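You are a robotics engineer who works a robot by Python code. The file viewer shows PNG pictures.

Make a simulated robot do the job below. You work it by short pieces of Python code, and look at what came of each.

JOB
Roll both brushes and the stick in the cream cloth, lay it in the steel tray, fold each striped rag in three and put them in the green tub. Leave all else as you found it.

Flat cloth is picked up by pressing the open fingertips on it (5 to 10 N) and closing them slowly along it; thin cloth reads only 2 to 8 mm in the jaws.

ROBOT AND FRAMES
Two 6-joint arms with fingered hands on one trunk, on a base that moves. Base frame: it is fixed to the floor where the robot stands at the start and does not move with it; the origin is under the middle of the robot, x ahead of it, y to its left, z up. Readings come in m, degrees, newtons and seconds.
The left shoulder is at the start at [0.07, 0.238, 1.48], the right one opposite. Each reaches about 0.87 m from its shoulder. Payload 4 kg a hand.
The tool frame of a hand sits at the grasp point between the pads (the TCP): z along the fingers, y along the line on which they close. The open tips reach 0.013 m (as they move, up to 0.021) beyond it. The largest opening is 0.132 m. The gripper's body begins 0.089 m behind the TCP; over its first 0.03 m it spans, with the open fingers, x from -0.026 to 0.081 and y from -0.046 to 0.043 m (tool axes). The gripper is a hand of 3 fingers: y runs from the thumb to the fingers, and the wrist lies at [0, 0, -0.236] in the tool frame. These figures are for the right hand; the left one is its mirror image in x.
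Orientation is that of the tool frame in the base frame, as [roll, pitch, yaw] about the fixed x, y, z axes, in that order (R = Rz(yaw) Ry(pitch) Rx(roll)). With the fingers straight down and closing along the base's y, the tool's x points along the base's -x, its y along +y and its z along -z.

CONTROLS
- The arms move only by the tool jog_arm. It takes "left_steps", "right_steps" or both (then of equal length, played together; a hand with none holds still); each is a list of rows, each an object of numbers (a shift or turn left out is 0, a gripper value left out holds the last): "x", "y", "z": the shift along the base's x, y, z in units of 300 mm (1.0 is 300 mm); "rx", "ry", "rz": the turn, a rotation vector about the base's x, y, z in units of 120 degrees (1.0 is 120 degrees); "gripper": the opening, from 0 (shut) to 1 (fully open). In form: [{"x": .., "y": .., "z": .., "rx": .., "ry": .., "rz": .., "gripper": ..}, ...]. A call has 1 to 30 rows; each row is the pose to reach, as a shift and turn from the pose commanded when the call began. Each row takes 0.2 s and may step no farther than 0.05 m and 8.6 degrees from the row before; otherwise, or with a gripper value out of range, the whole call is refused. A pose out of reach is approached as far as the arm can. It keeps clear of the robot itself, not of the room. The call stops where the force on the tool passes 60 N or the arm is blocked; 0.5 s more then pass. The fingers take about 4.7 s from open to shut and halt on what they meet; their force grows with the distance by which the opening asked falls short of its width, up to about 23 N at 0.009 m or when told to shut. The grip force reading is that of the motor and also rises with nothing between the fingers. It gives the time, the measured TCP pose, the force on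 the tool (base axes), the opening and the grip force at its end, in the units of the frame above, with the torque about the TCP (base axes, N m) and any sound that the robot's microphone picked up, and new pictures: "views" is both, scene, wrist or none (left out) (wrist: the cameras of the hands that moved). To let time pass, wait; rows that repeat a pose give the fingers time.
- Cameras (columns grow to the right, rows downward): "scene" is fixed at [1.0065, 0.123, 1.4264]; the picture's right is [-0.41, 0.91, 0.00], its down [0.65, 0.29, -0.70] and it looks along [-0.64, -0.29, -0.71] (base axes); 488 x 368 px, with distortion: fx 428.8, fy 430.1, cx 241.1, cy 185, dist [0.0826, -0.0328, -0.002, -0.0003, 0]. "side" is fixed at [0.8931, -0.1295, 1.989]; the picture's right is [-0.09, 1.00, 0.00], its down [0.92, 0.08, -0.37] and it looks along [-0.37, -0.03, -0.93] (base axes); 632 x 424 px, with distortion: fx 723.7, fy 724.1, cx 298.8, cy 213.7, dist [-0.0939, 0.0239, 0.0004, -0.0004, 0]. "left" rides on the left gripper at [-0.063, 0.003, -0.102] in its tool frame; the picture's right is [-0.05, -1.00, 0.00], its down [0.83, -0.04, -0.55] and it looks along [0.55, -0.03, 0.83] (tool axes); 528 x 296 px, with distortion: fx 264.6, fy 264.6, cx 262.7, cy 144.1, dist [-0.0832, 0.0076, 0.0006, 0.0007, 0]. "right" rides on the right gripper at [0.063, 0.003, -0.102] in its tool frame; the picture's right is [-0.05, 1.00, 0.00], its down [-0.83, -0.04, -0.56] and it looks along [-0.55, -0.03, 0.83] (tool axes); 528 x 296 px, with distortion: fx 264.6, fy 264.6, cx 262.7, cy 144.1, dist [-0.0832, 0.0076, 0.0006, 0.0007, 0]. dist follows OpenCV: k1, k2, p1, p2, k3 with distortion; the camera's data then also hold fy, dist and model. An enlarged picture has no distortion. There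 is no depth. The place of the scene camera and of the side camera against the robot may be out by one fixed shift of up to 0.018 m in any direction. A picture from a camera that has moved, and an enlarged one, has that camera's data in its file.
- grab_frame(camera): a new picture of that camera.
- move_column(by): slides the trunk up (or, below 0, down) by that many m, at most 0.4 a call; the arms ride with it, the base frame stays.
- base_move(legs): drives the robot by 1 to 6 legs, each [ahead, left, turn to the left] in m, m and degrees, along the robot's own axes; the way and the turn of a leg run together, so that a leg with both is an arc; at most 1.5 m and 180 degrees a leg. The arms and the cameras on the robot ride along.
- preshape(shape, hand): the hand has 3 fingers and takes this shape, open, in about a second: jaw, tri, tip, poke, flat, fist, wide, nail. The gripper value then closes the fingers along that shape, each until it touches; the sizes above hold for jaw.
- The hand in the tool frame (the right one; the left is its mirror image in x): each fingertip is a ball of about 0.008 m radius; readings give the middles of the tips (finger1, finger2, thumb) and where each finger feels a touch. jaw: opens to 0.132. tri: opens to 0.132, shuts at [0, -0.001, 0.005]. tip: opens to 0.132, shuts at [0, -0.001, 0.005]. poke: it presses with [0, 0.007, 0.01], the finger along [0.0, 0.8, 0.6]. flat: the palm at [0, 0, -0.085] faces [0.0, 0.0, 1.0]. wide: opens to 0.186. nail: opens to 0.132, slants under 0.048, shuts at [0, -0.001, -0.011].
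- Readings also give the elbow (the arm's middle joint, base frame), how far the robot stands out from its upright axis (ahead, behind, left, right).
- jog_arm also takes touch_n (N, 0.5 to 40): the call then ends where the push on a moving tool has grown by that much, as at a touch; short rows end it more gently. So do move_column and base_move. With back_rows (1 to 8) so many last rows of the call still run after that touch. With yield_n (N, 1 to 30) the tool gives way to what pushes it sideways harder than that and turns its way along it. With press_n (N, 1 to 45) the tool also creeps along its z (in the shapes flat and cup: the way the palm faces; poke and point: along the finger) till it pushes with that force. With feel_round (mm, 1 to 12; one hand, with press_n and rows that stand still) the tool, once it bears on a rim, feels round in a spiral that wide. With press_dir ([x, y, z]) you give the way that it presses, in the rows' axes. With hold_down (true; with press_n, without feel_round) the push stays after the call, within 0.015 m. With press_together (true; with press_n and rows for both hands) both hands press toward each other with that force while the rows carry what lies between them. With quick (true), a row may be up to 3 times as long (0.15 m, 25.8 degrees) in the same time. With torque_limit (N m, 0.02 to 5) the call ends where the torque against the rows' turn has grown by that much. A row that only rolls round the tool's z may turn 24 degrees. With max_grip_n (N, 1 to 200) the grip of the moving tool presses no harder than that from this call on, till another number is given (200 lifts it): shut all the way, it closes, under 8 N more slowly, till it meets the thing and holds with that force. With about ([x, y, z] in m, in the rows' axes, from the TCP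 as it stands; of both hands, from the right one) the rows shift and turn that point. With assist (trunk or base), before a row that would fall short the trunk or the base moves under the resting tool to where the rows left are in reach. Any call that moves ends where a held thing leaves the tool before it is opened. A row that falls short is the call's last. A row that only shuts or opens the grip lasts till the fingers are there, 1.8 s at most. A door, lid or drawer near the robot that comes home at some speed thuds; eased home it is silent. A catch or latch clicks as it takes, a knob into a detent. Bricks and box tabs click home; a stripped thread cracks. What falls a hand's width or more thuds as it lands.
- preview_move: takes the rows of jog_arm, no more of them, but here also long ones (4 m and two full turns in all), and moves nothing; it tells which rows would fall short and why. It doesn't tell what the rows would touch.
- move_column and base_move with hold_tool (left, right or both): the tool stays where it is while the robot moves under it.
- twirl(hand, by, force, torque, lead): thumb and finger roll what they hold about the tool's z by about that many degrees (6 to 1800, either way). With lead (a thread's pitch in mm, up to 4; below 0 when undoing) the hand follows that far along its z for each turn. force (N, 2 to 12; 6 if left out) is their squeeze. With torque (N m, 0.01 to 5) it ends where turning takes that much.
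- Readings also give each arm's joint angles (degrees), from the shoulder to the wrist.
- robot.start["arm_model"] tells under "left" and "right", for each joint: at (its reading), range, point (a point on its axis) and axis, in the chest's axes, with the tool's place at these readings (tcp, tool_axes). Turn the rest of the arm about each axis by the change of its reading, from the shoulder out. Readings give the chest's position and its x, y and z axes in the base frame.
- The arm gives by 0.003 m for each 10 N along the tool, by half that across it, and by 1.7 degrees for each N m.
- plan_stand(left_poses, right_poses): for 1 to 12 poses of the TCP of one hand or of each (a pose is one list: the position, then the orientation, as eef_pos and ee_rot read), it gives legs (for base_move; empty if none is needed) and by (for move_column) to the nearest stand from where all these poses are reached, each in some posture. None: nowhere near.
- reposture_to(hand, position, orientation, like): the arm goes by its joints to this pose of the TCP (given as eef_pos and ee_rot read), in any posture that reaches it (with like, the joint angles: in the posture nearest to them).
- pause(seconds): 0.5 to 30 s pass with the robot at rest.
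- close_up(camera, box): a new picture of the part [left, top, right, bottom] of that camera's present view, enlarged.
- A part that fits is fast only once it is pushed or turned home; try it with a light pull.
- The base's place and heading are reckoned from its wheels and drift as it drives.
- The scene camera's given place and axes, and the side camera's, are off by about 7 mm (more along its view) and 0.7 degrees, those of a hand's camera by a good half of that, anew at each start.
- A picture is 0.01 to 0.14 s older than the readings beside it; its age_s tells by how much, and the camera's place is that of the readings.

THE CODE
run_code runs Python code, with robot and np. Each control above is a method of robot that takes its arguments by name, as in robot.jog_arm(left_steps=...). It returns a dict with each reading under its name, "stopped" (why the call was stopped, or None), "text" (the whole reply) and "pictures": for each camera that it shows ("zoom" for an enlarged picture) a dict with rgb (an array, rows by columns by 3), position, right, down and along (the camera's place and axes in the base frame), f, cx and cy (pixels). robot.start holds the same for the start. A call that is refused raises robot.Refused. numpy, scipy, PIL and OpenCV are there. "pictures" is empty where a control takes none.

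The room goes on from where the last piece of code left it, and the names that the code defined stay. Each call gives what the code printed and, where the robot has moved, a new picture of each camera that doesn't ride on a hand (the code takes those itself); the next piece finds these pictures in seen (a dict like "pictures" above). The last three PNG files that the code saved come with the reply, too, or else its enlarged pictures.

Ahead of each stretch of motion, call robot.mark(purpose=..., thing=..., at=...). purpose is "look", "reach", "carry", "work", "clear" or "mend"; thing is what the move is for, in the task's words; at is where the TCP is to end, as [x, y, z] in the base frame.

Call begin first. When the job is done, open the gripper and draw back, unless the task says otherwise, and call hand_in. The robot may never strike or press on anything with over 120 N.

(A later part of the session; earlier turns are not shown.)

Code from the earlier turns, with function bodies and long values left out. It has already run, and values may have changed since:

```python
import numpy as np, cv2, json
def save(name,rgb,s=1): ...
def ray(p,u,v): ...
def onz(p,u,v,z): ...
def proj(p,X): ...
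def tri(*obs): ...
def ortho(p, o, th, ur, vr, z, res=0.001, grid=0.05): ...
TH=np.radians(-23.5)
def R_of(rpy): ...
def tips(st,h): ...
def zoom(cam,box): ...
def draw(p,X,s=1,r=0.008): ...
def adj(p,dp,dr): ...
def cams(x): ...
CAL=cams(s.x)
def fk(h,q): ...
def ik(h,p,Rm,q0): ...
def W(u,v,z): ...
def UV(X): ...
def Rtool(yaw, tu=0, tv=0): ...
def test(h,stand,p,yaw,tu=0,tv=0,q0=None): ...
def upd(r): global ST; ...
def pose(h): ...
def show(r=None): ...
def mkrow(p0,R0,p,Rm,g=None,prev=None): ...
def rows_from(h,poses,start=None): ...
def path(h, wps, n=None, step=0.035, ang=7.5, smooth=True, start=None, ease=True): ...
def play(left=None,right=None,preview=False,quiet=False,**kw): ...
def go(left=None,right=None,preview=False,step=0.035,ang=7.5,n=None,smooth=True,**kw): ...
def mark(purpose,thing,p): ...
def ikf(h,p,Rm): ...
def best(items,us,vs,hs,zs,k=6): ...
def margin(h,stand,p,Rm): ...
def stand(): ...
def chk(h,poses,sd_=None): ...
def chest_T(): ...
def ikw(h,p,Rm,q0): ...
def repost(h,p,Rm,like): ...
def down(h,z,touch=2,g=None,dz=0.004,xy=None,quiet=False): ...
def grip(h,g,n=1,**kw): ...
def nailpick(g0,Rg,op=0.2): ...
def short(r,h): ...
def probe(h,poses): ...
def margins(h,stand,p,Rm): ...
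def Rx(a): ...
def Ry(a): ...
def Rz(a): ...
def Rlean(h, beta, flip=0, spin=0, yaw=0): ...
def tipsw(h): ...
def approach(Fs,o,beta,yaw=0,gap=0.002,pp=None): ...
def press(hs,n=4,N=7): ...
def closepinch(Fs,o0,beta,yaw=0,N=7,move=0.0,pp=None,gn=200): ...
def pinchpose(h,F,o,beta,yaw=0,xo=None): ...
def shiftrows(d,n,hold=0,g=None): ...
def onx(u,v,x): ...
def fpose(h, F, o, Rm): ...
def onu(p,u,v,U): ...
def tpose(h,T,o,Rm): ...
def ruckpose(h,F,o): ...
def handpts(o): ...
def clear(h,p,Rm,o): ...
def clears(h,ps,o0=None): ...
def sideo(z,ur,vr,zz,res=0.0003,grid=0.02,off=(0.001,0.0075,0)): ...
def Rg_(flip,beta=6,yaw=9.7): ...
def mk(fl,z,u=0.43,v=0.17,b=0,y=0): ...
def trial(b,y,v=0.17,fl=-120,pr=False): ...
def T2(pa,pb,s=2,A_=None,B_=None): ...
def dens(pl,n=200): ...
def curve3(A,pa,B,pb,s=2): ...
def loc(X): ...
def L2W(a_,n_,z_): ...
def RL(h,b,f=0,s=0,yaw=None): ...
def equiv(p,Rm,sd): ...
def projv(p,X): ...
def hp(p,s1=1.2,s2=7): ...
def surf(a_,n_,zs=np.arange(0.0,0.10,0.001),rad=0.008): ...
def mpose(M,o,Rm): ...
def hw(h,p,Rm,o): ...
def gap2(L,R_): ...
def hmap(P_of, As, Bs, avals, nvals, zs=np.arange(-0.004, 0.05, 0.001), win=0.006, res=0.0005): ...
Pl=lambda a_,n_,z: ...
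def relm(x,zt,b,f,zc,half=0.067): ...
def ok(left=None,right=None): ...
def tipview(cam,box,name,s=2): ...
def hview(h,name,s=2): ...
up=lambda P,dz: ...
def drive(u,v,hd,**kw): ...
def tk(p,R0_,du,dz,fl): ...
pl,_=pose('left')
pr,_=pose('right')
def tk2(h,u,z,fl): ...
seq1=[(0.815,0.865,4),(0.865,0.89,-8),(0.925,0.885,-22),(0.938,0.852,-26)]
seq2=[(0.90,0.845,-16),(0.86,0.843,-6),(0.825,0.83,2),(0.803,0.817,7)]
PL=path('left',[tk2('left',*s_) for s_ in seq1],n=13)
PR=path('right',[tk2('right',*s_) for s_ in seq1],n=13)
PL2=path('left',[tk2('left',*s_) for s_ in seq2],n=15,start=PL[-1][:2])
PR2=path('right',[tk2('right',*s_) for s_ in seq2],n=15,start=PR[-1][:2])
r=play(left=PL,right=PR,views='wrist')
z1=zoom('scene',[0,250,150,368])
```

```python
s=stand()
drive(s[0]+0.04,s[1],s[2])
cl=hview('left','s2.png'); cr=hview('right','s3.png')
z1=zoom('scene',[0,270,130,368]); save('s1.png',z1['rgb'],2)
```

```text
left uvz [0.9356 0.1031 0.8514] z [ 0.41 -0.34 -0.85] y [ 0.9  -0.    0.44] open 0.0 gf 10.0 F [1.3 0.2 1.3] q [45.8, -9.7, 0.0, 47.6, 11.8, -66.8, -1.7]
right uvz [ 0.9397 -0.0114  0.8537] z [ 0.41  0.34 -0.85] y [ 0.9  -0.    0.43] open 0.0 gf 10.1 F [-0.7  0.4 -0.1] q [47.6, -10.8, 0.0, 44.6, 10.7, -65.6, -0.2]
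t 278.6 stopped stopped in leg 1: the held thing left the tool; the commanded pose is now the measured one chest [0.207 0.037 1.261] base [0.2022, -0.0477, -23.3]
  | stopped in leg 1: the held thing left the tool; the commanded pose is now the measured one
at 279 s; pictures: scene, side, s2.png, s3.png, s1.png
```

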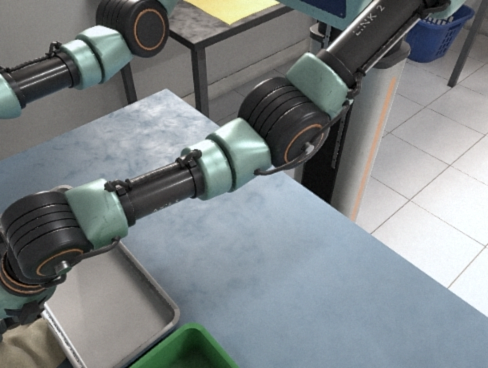

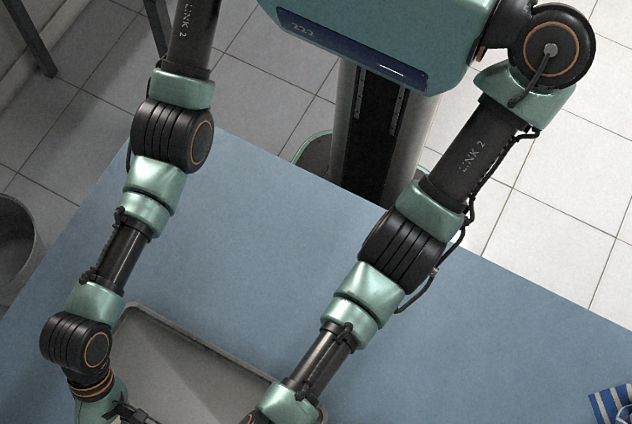

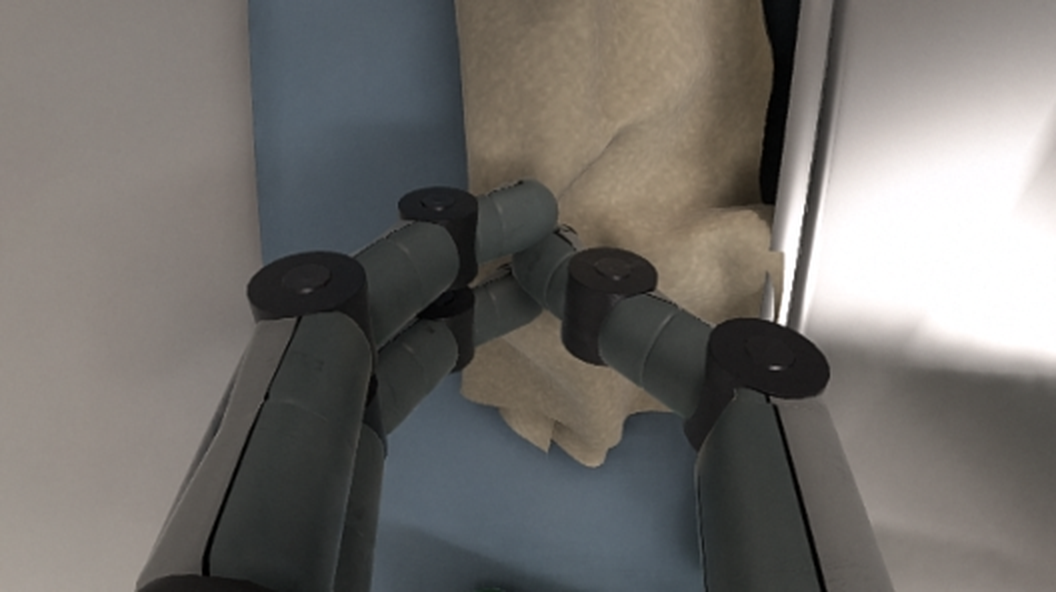

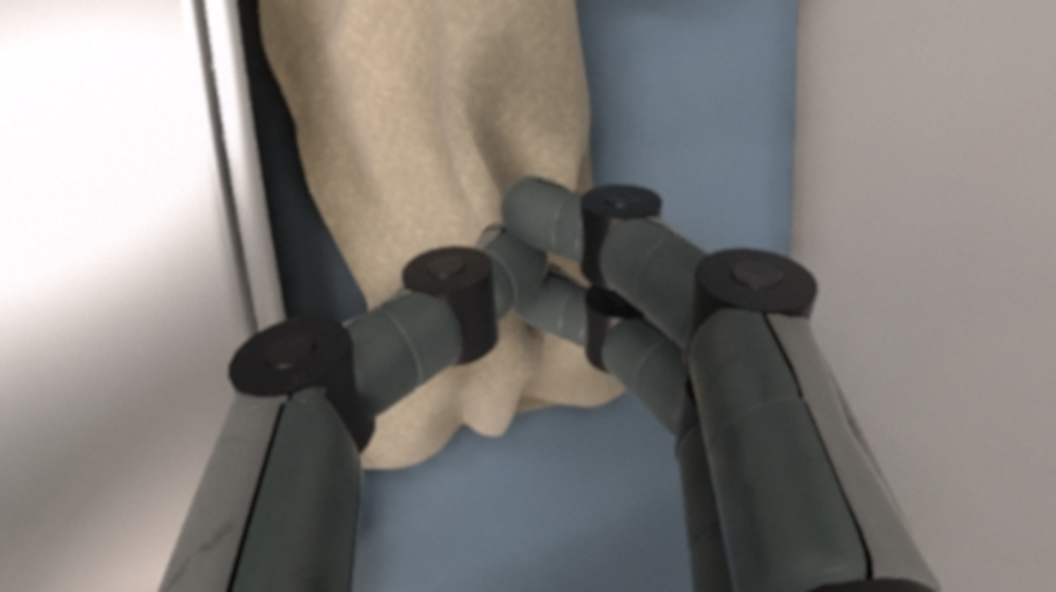

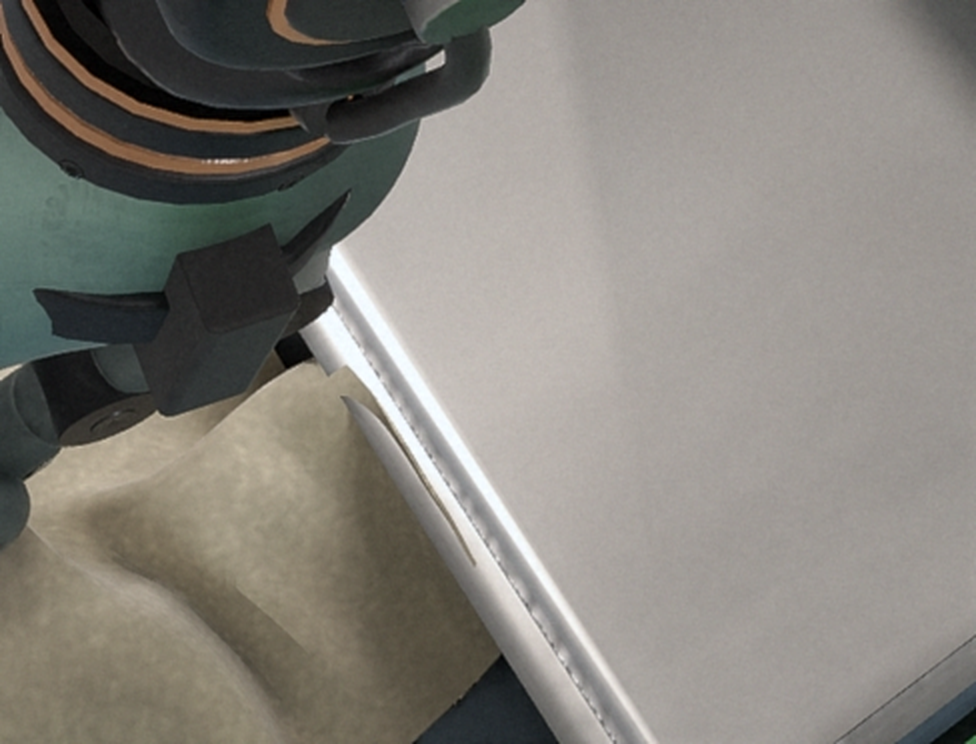

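```python
clc=adj(cl,*CAL['left'])
for x,y in [(248,10),(260,240)]: print('far edge L',UV(onz(clc,x/2,y/2,0.78)).round(4))
for x,y in [(797,10),(791,240)]: print('far edge R',UV(onz(cr,x/2,y/2,0.78)).round(4))
for x,y in [(457,10),(466,170),(462,395),(600,465),(765,30)]: print('L',UV(onz(clc,x/2,y/2,0.79)).round(4))
for x,y in [(577,10),(590,170),(622,390),(365,465),(262,20)]: print('R',UV(onz(cr,x/2,y/2,0.79)).round(4))
st0=robot.start['pictures']['side']
print('column foot', [onz(st0,x/2,y/2,z).round(3) for x,y,z in [(665,266,0.25),(828,275,0.25),(665,266,0.2),(740,157,0.25)]])
pl,_=pose('left'); pr,_=pose('right')
wl=[(np.array([0.90,0.105,0.885]),Rlean('left',20,-15),0.3),(np.array([0.845,0.108,0.915]),Rlean('left',20,-3),0.075/0.132)]
wr=[(np.array([0.90,-0.012,0.885]),Rlean('right',20,-15),0.3),(np.array([0.845,-0.014,0.915]),Rlean('right',20,-3),0.075/0.132)]
PL=path('left',wl,n=12); PR=path('right',wr,n=12)
if ok(PL,PR):
    mark('mend','cream cloth roll',[0.955,-0.014,0.80])
    r=play(left=PL,right=PR,views='wrist')
    cl=r['pictures']['left']; cr=r['pictures']['right']
    save('s2.png',cl['rgb'],2); save('s3.png',cr['rgb'],2)
    z1=zoom('scene',[0,240,130,368]); save('s1.png',z1['rgb'],2)
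```

```text
far edge L [1.1156 0.0155 0.78  ]
far edge L [1.1135 0.1243 0.78  ]
far edge R [1.1166 0.0764 0.78  ]
far edge R [ 1.1192 -0.0321  0.78  ]
L [0.9935 0.0288 0.79  ]
L [0.9877 0.0842 0.79  ]
L [0.9869 0.1727 0.79  ]
L [0.9278 0.1863 0.79  ]
L [0.8921 0.0395 0.79  ]
R [0.9921 0.0632 0.79  ]
R [0.9956 0.0079 0.79  ]
R [ 1.0089 -0.0829  0.79  ]
R [ 0.9031 -0.0862  0.79  ]
R [0.8909 0.0558 0.79  ]
column foot [array([-0.05, -0.12,  0.25]), array([-0.056,  0.101,  0.25 ]), array([-0.077, -0.12 ,  0.2  ]), array([-0.233, -0.027,  0.25 ])]
left uvz [0.8448 0.1082 0.9158] z [ 0.05 -0.34 -0.94] y [1.   0.   0.06] open 0.0741 gf 0.1 F [0.7 0.5 1.3] q [46.6, -10.2, 0.0, 62.0, 12.7, -102.9, 9.9]
right uvz [ 0.8442 -0.0138  0.9155] z [ 0.05  0.34 -0.94] y [ 1.   -0.    0.05] open 0.0741 gf 0.0 F [-0.6 -0.2  0.5] q [46.7, -12.0, 0.0, 61.3, 11.4, -102.1, 11.0]
t 281.5 stopped None chest [0.207 0.037 1.261] base [0.2022, -0.0477, -23.3]
  | left joints allow a turn about the tool's z of: [180.0, -160.0]
  | right joints allow a turn about the tool's z of: [160.0, -180.0]
at 281 s; pictures: scene, side, s2.png, s3.png, s1.png
```

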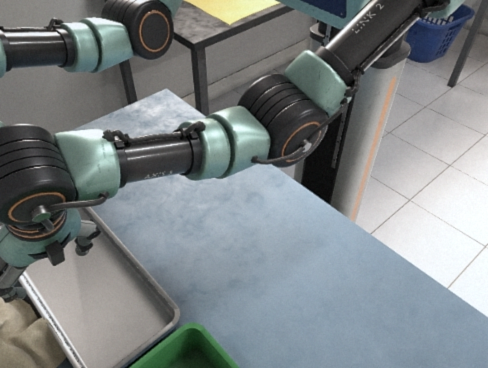

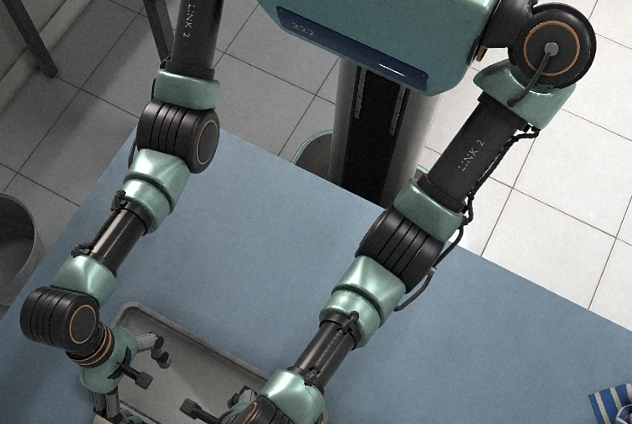

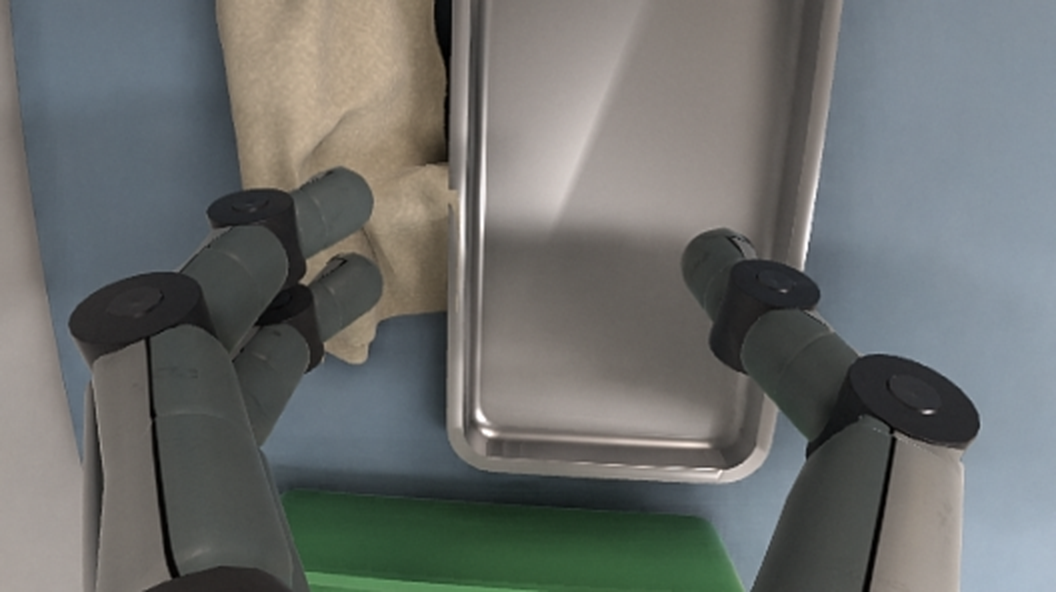

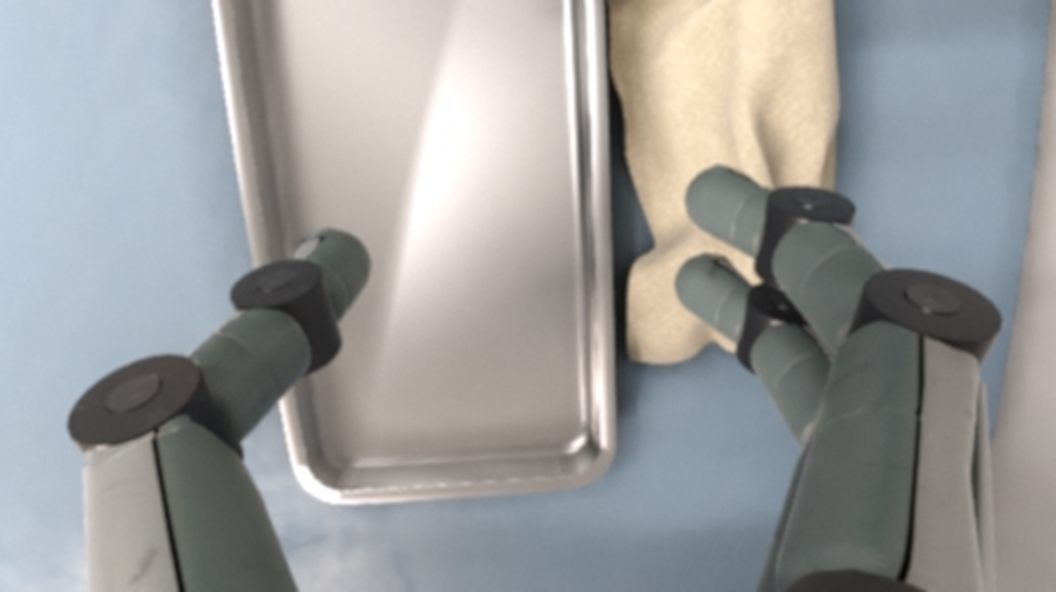

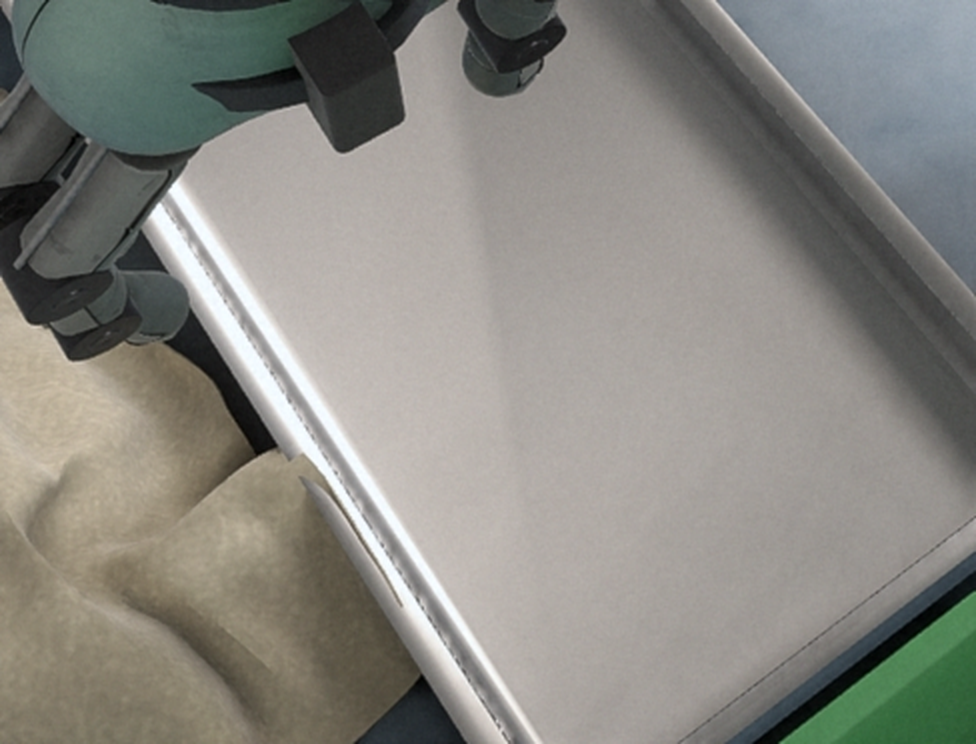

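```python
s=stand()
mark('mend','cream cloth roll',[0.962,-0.014,0.80])
drive(s[0]+0.128,s[1],s[2])
cl=hview('left','s2.png'); cr=hview('right','s3.png')
```

```text
left uvz [0.9736 0.1082 0.9156] z [ 0.05 -0.34 -0.94] y [1.   0.   0.05] open 0.0741 gf 0.0 F [1.2 0.7 1.7] q [46.8, -10.2, 0.0, 61.7, 12.8, -103.0, 10.0]
right uvz [ 0.9733 -0.0141  0.9155] z [ 0.05  0.34 -0.94] y [1.   0.   0.05] open 0.0741 gf 0.1 F [-0.9 -0.1  0.5] q [46.7, -12.0, 0.0, 61.3, 11.4, -102.2, 11.0]
t 283.4 stopped None chest [0.336 0.036 1.261] base [0.3148, -0.0985, -23.1]
at 283 s; pictures: scene, side, s2.png, s3.png
```

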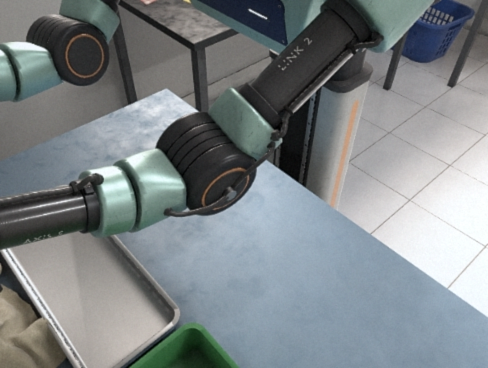

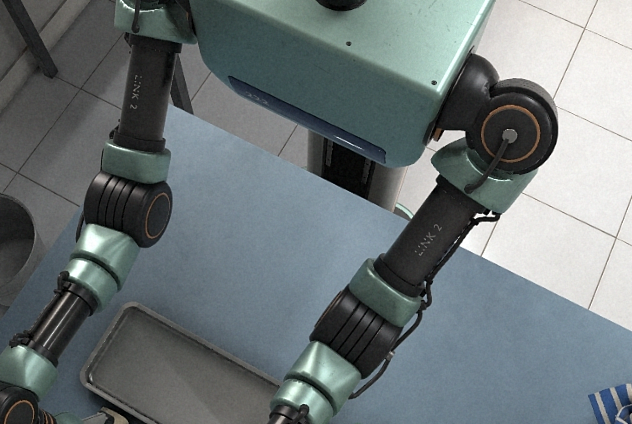

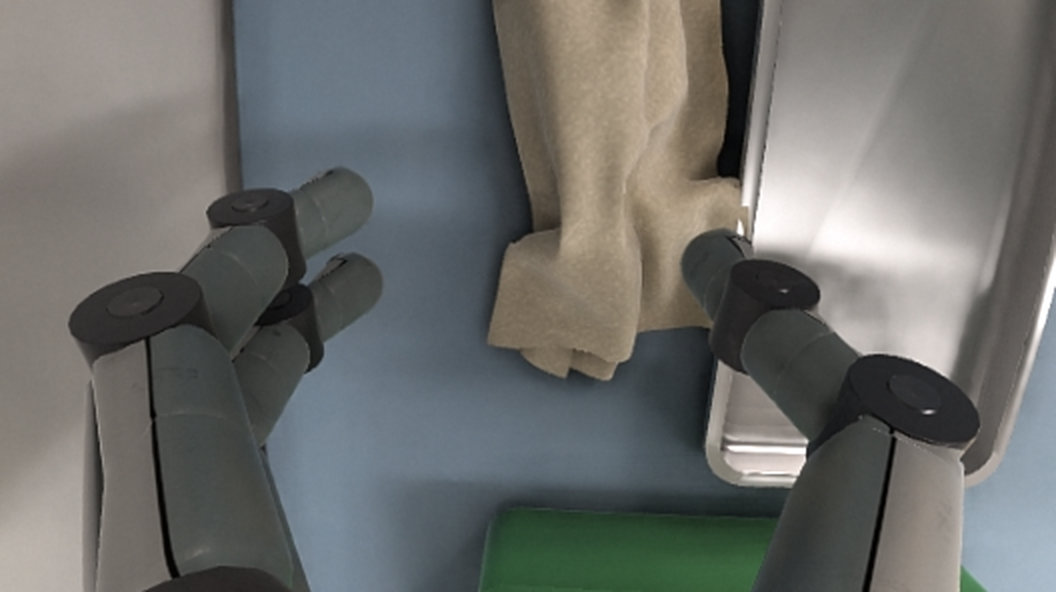

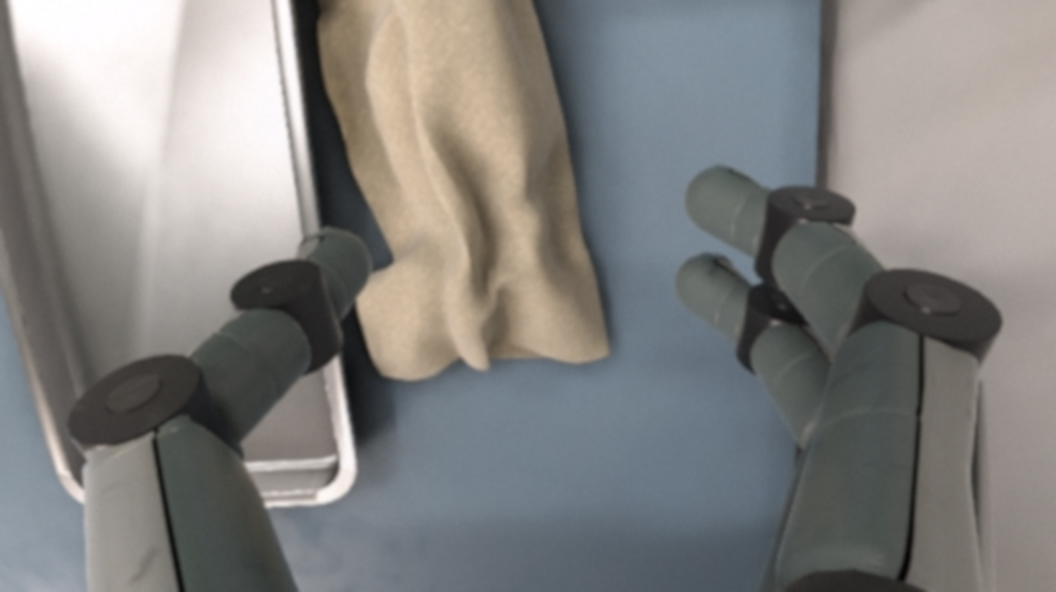

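```python
zl=zoom('left',[200,0,420,200]); zr=zoom('right',[130,0,350,200])
def enh(im,g=1.0):
    a_=im.astype(float); m=a_.mean(); return np.clip((a_-m)*1.6+m*g,0,255).astype(np.uint8)
save('s1.png',enh(zl['rgb']),3); save('s2.png',enh(zr['rgb']),3)
clc=adj(cl,*CAL['left'])
o1=ortho(clc,[0,0],TH,(0.86,1.04),(-0.12,0.22),0.795,0.0003,0.02); o2=ortho(cr,[0,0],TH,(0.86,1.04),(-0.12,0.22),0.795,0.0003,0.02)
save('s3.png',np.vstack([o1,o2]),1)
```

```text
at 283 s; pictures: s1.png, s2.png, s3.png
```

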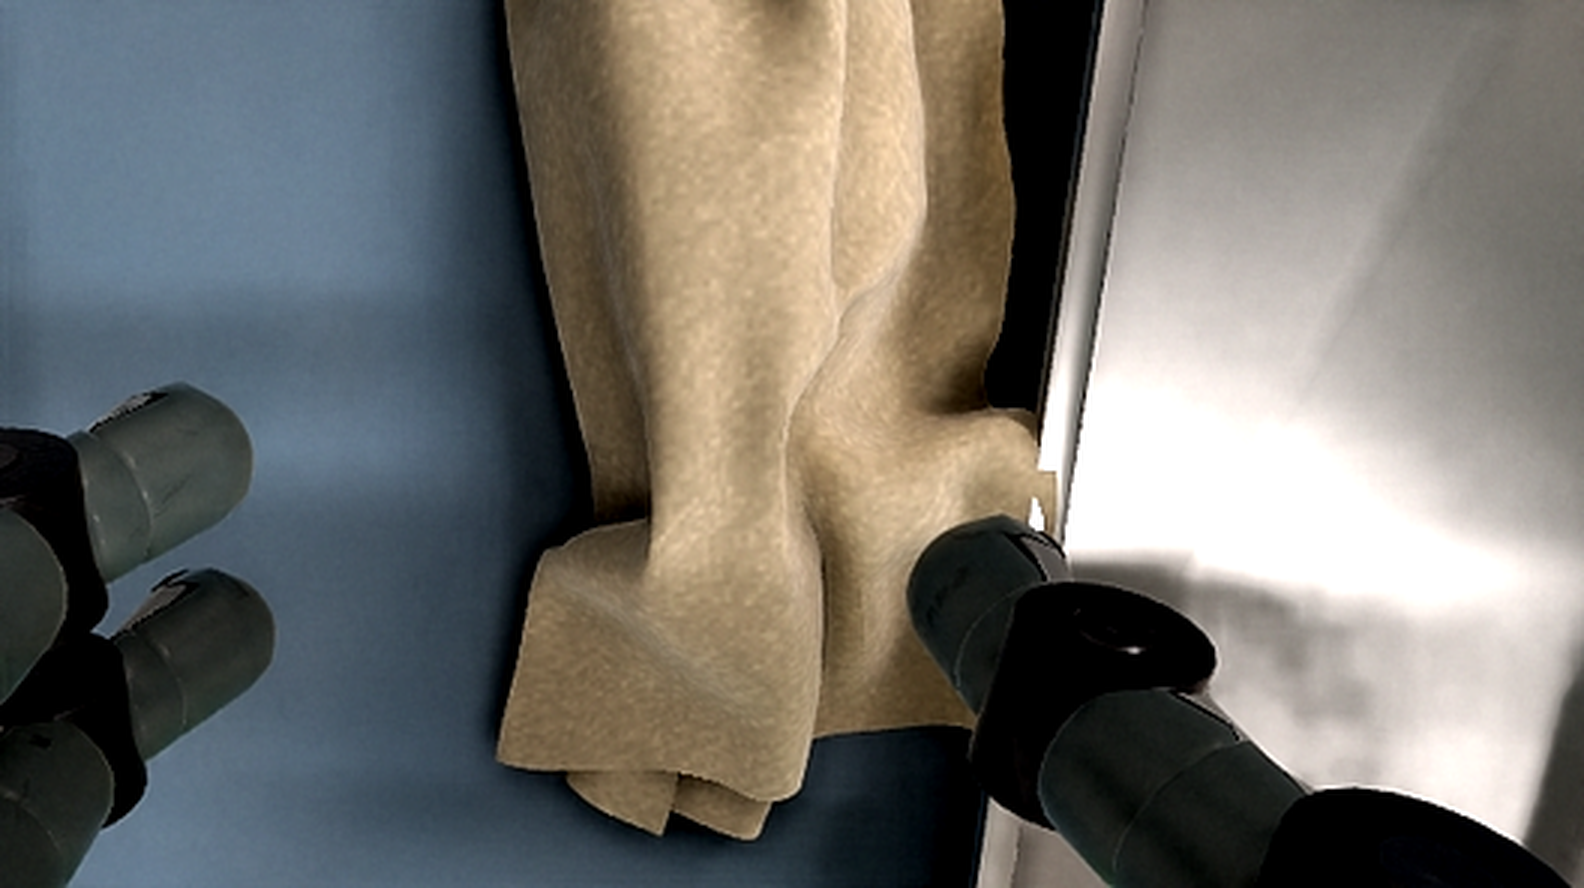

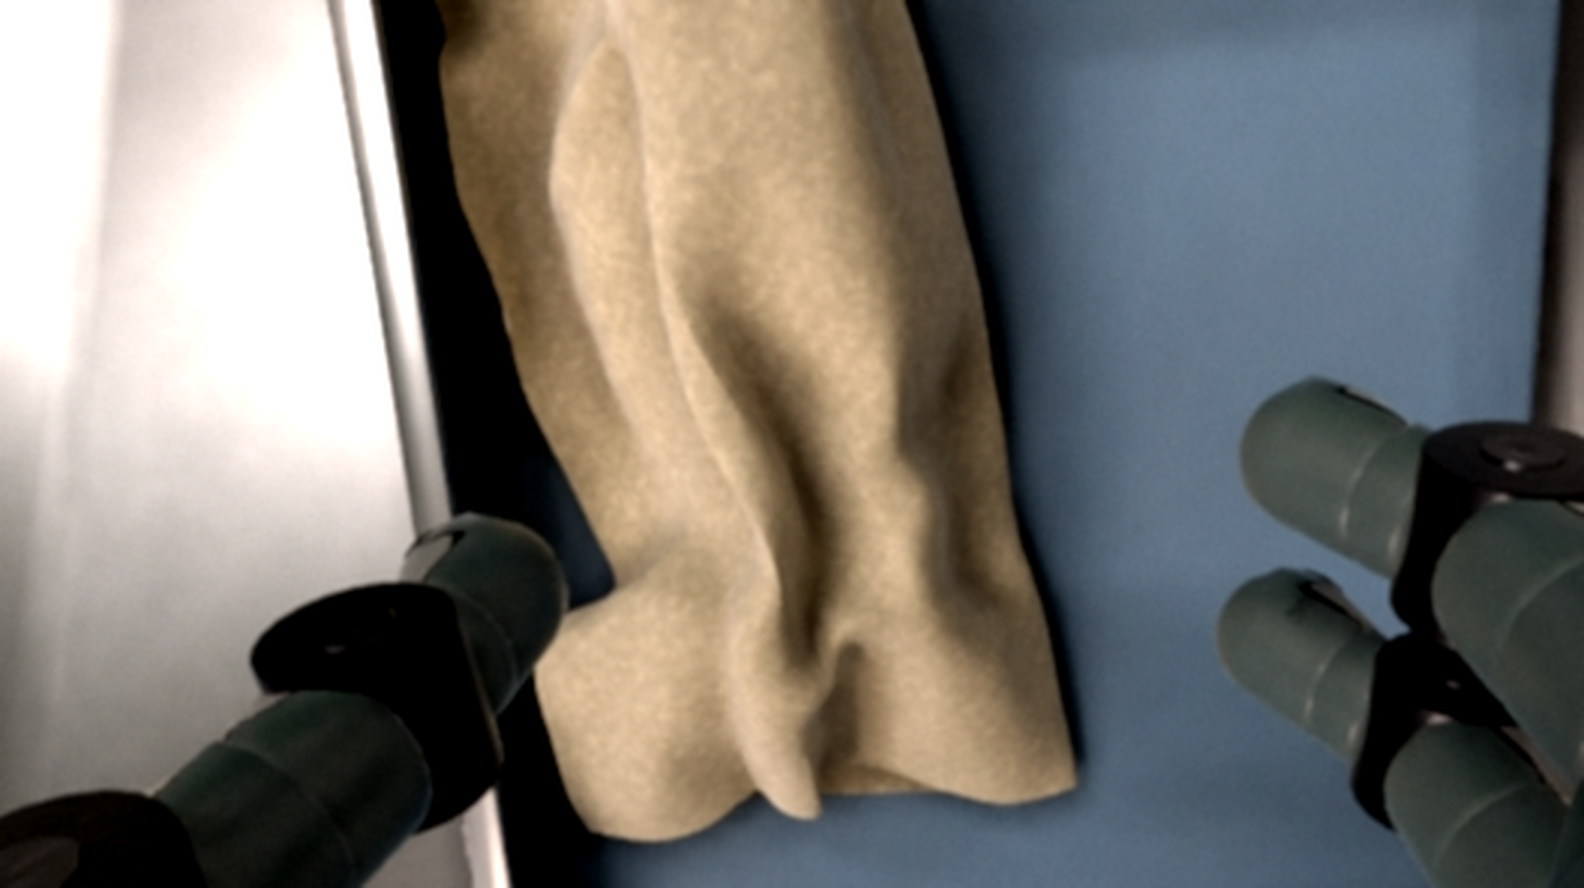

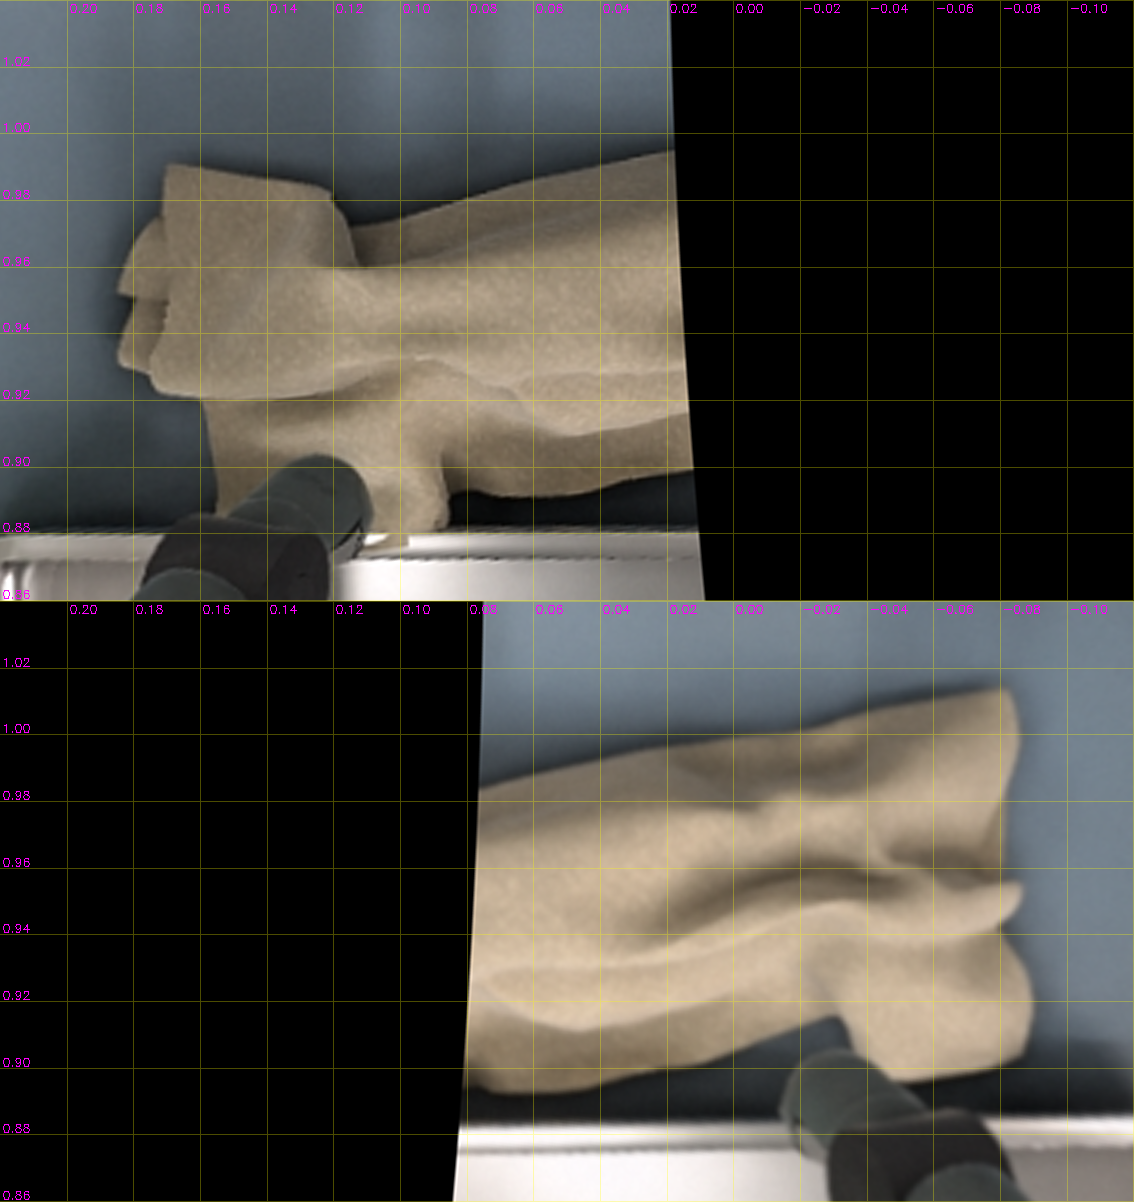

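```python
RgL=Rz(9)@Rlean('left',21,-3); RgR=Rz(9)@Rlean('right',21,-3)
GL=(np.array([0.9515,0.092,0.7974]),RgL,0.062/0.132); GR=(np.array([0.970,-0.021,0.7974]),RgR,0.068/0.132)
PL=path('left',[up(GL,0.05),up(GL,0.022)],n=7); PR=path('right',[up(GR,0.05),up(GR,0.022)],n=7)
PL2=[up(GL,z) for z in (0.016,0.011,0.006,0.003,0)]; PR2=[up(GR,z) for z in (0.016,0.011,0.006,0.003,0)]
print(chk('left',PL+PL2),chk('right',PR+PR2),gap2(GL,GR))
if ok(PL+PL2,PR+PR2):
    mark('reach','cream cloth roll',GR[0])
    r=play(left=PL,right=PR,quiet=True)
    r=play(left=PL2,right=PR2,touch_n=4,views='wrist')
    cl=r['pictures']['left']; cr=r['pictures']['right']
    save('s2.png',cl['rgb'],2); save('s3.png',cr['rgb'],2)
    print(tipsw('left').round(4),tipsw('right').round(4))
```

```text
(0.014, 'abd', 5) (0.006, 'far', 11) 0.016893497354013676
left uvz [0.9513 0.092  0.7977] z [ 0.1  -0.35 -0.93] y [0.99 0.15 0.05] open 0.0623 gf 0.1 F [1.  0.5 1.6] q [35.9, -11.6, 0.0, 58.2, 10.2, -86.3, 14.4]
right uvz [ 0.9705 -0.0205  0.7979] z [-0.    0.37 -0.93] y [0.99 0.16 0.06] open 0.0679 gf 0.0 F [-0.8 -0.6  1.1] q [48.4, -8.9, 0.0, 37.0, 15.5, -83.5, -4.3]
t 287.0 stopped None chest [0.335 0.036 1.261] base [0.3148, -0.0984, -23.1]
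  | left joints allow a turn about the tool's z of: [180.0, -150.0]
  | right joints allow a turn about the tool's z of: [170.0, -160.0]
[[0.992  0.0853 0.7991]
 [0.989  0.1074 0.7905]
 [0.9117 0.0844 0.7927]] [[ 1.0094 -0.0006  0.7988]
 [ 1.0138 -0.0232  0.7917]
 [ 0.928  -0.0261  0.7911]]
at 287 s; pictures: scene, side, s2.png, s3.png
```

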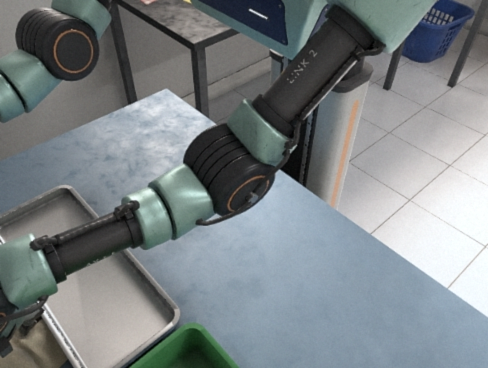

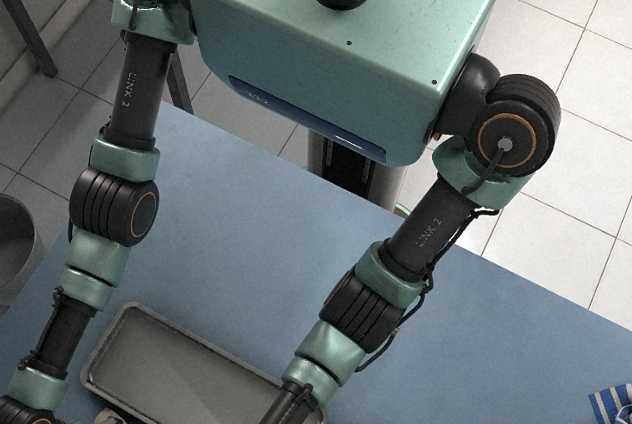

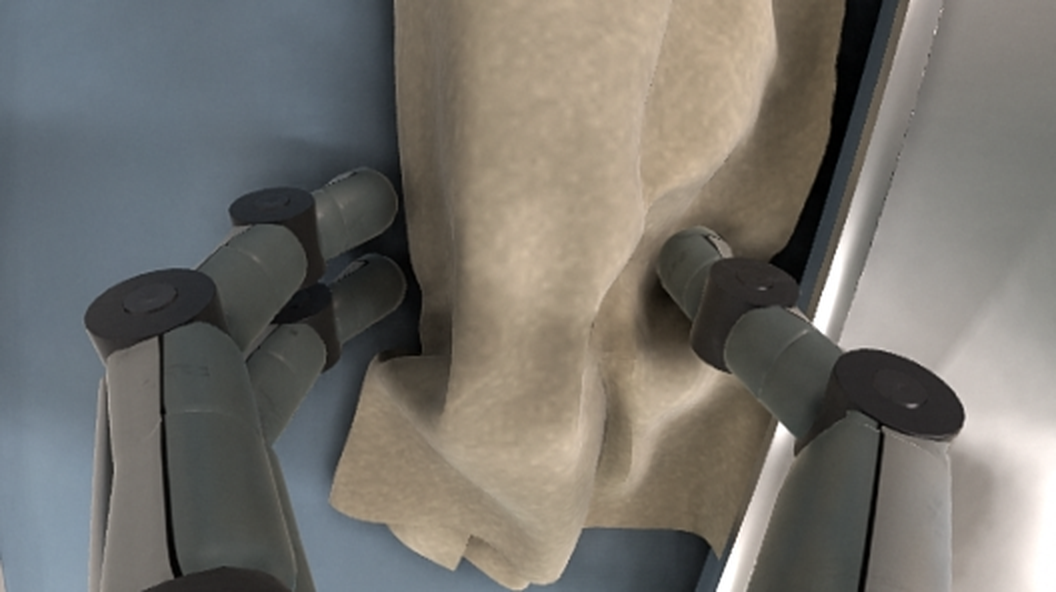

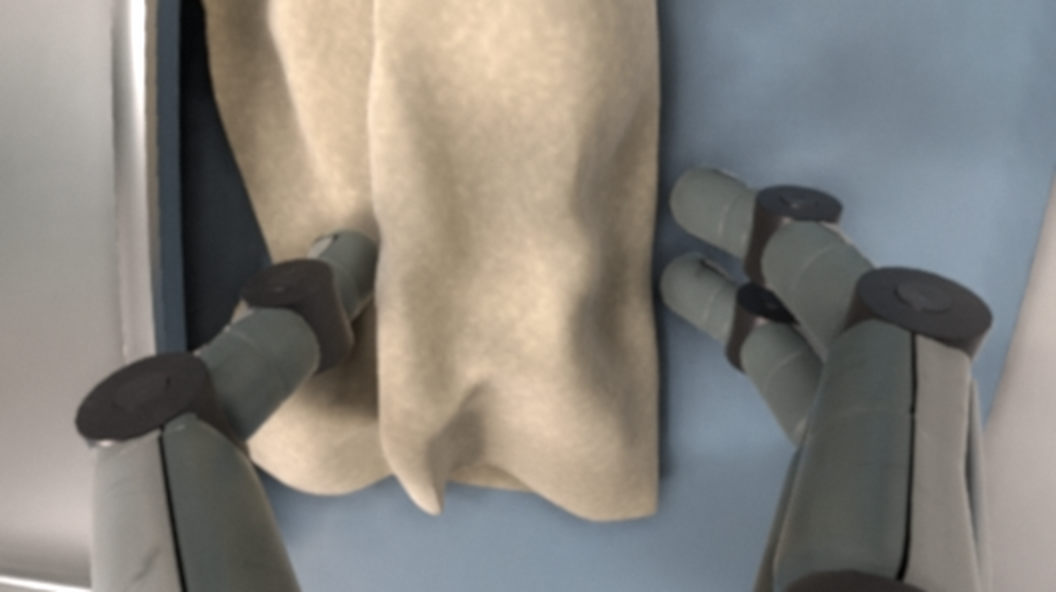

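```python
pl,_=pose('left'); pr,_=pose('right')
sh=np.array([0.003,0,-0.0008])
PL=[(pl+sh*min(1,(i+1)/4),RgL,0.0) for i in range(9)]; PR=[(pr+sh*min(1,(i+1)/4),RgR,0.0) for i in range(9)]
r=play(left=PL,right=PR,max_grip_n=8)
pl,_=pose('left'); pr,_=pose('right')
zs_=[0.0012*(i+1) for i in range(11)]+[0.015,0.018,0.021]
r=play(left=[(pl+[0,0,z],RgL,0.0) for z in zs_],right=[(pr+[0,0,z],RgR,0.0) for z in zs_],max_grip_n=9,views='wrist')
cl=r['pictures']['left']; cr=r['pictures']['right']
save('s2.png',cl['rgb'],2); save('s3.png',cr['rgb'],2)
```

```text
left uvz [0.9557 0.0915 0.8008] z [ 0.11 -0.35 -0.93] y [0.99 0.16 0.06] open 0.0341 gf 6.8 F [2.1 0.5 7.8] q [36.6, -11.5, 0.0, 57.5, 10.4, -85.6, 14.3]
right uvz [ 0.9738 -0.0207  0.7985] z [-0.01  0.36 -0.93] y [0.99 0.16 0.05] open 0.0357 gf 7.4 F [-0.2 -0.4  3.9] q [50.7, -8.9, 0.0, 33.0, 15.6, -82.0, -4.5]
t 289.3 stopped None chest [0.334 0.036 1.261] base [0.3148, -0.0984, -23.1]
  | right_touch: [-, [-0.0158, 0.0236, 0.0145], -]
  | left joints allow a turn about the tool's z of: [180.0, -150.0]
  | right joints allow a turn about the tool's z of: [170.0, -160.0]
left uvz [0.9543 0.0919 0.8175] z [ 0.09 -0.34 -0.93] y [0.99 0.16 0.04] open 0.0174 gf 5.5 F [1.2 0.6 1.6] q [37.3, -11.8, 0.0, 59.6, 10.0, -89.5, 15.4]
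right uvz [ 0.9733 -0.0208  0.8184] z [-0.01  0.36 -0.93] y [0.99 0.16 0.05] open 0.0118 gf 7.5 F [-0.3 -0.7  2.4] q [49.0, -9.2, 0.0, 39.8, 15.0, -87.0, -3.0]
t 292.7 stopped None chest [0.335 0.036 1.261] base [0.3148, -0.0984, -23.1]
  | right_touch: [-, [-0.0161, 0.0111, 0.0138], -]
  | left joints allow a turn about the tool's z of: [180.0, -150.0]
  | right joints allow a turn about the tool's z of: [170.0, -170.0]
at 293 s; pictures: scene, side, s2.png, s3.png
```

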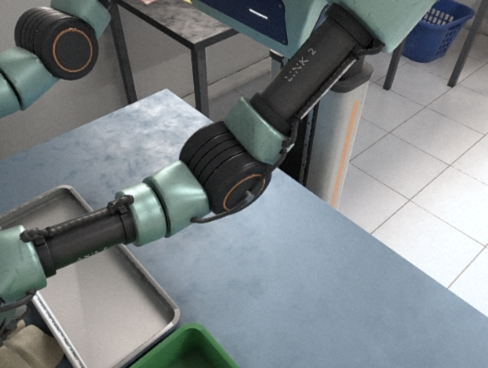

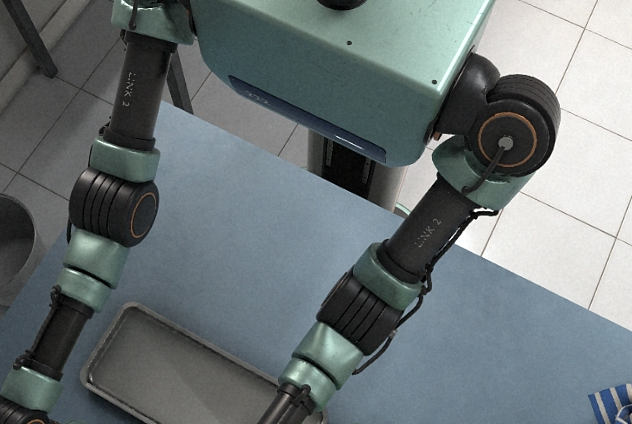

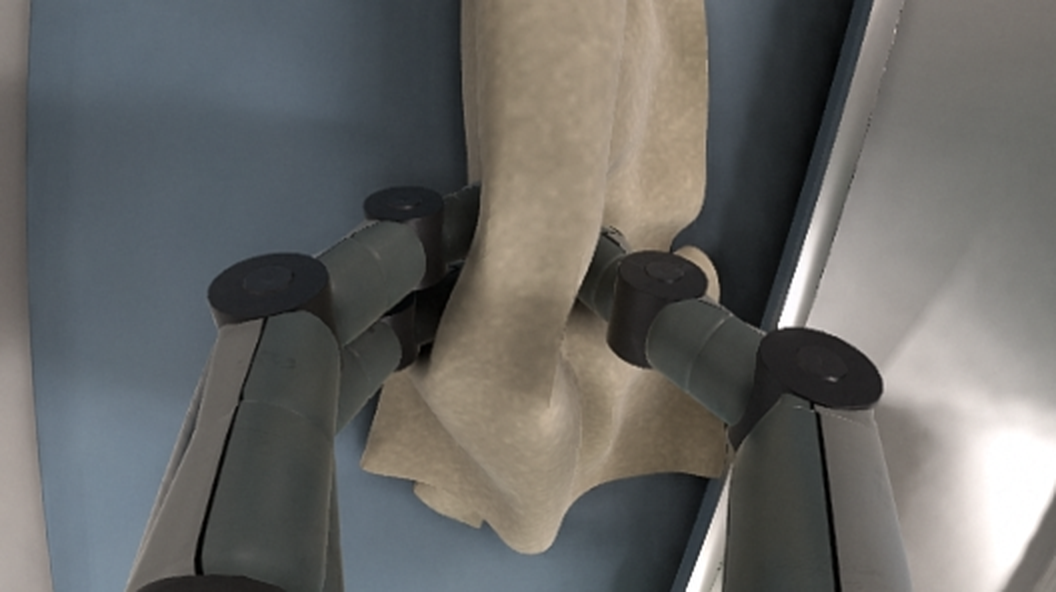

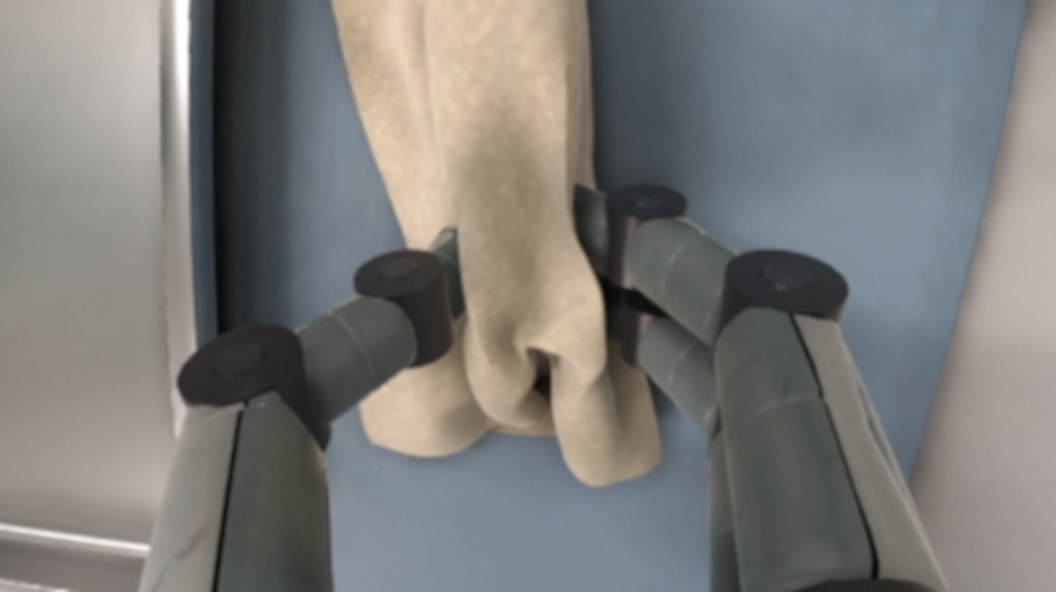

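```python
pl,_=pose('left'); pr,_=pose('right')
zs_=[0.0005,0.001,0.0015,0.002,0.002,0.002,0.002]
r=play(left=[(pl+[0,0,z],RgL,0.0) for z in zs_],right=[(pr+[0,0,z],RgR,0.0) for z in zs_],max_grip_n=16,views='wrist')
cl=r['pictures']['left']; cr=r['pictures']['right']
save('s2.png',cl['rgb'],2); save('s3.png',cr['rgb'],2)
print(tipsw('left').round(4),tipsw('right').round(4))
z1=zoom('scene',[0,280,100,368]); save('s1.png',z1['rgb'],2)
```

```text
left uvz [0.9543 0.0925 0.8203] z [ 0.11 -0.35 -0.93] y [0.99 0.15 0.06] open 0.0065 gf 15.8 F [ 1.1 -0.2  1.6] q [36.4, -11.8, 0.0, 61.5, 10.0, -89.5, 15.0]
right uvz [ 0.9729 -0.0209  0.8199] z [-0.    0.37 -0.93] y [0.99 0.15 0.06] open 0.0025 gf 16.0 F [0.1 0.3 1.7] q [48.1, -9.1, 0.0, 41.6, 15.2, -87.5, -2.7]
t 296.1 stopped None chest [0.335 0.036 1.261] base [0.3148, -0.0984, -23.1]
  | left_touch: [-, -, [0.0049, -0.0122, 0.0132]]
  | left joints allow a turn about the tool's z of: [180.0, -150.0]
  | right joints allow a turn about the tool's z of: [170.0, -170.0]
[[0.9591 0.0803 0.8212]
 [0.9641 0.1035 0.813 ]
 [0.9445 0.0904 0.8162]] [[ 0.9749 -0.0079  0.8204]
 [ 0.9796 -0.0294  0.8119]
 [ 0.9638 -0.0218  0.8166]]
at 296 s; pictures: scene, side, s2.png, s3.png, s1.png
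```

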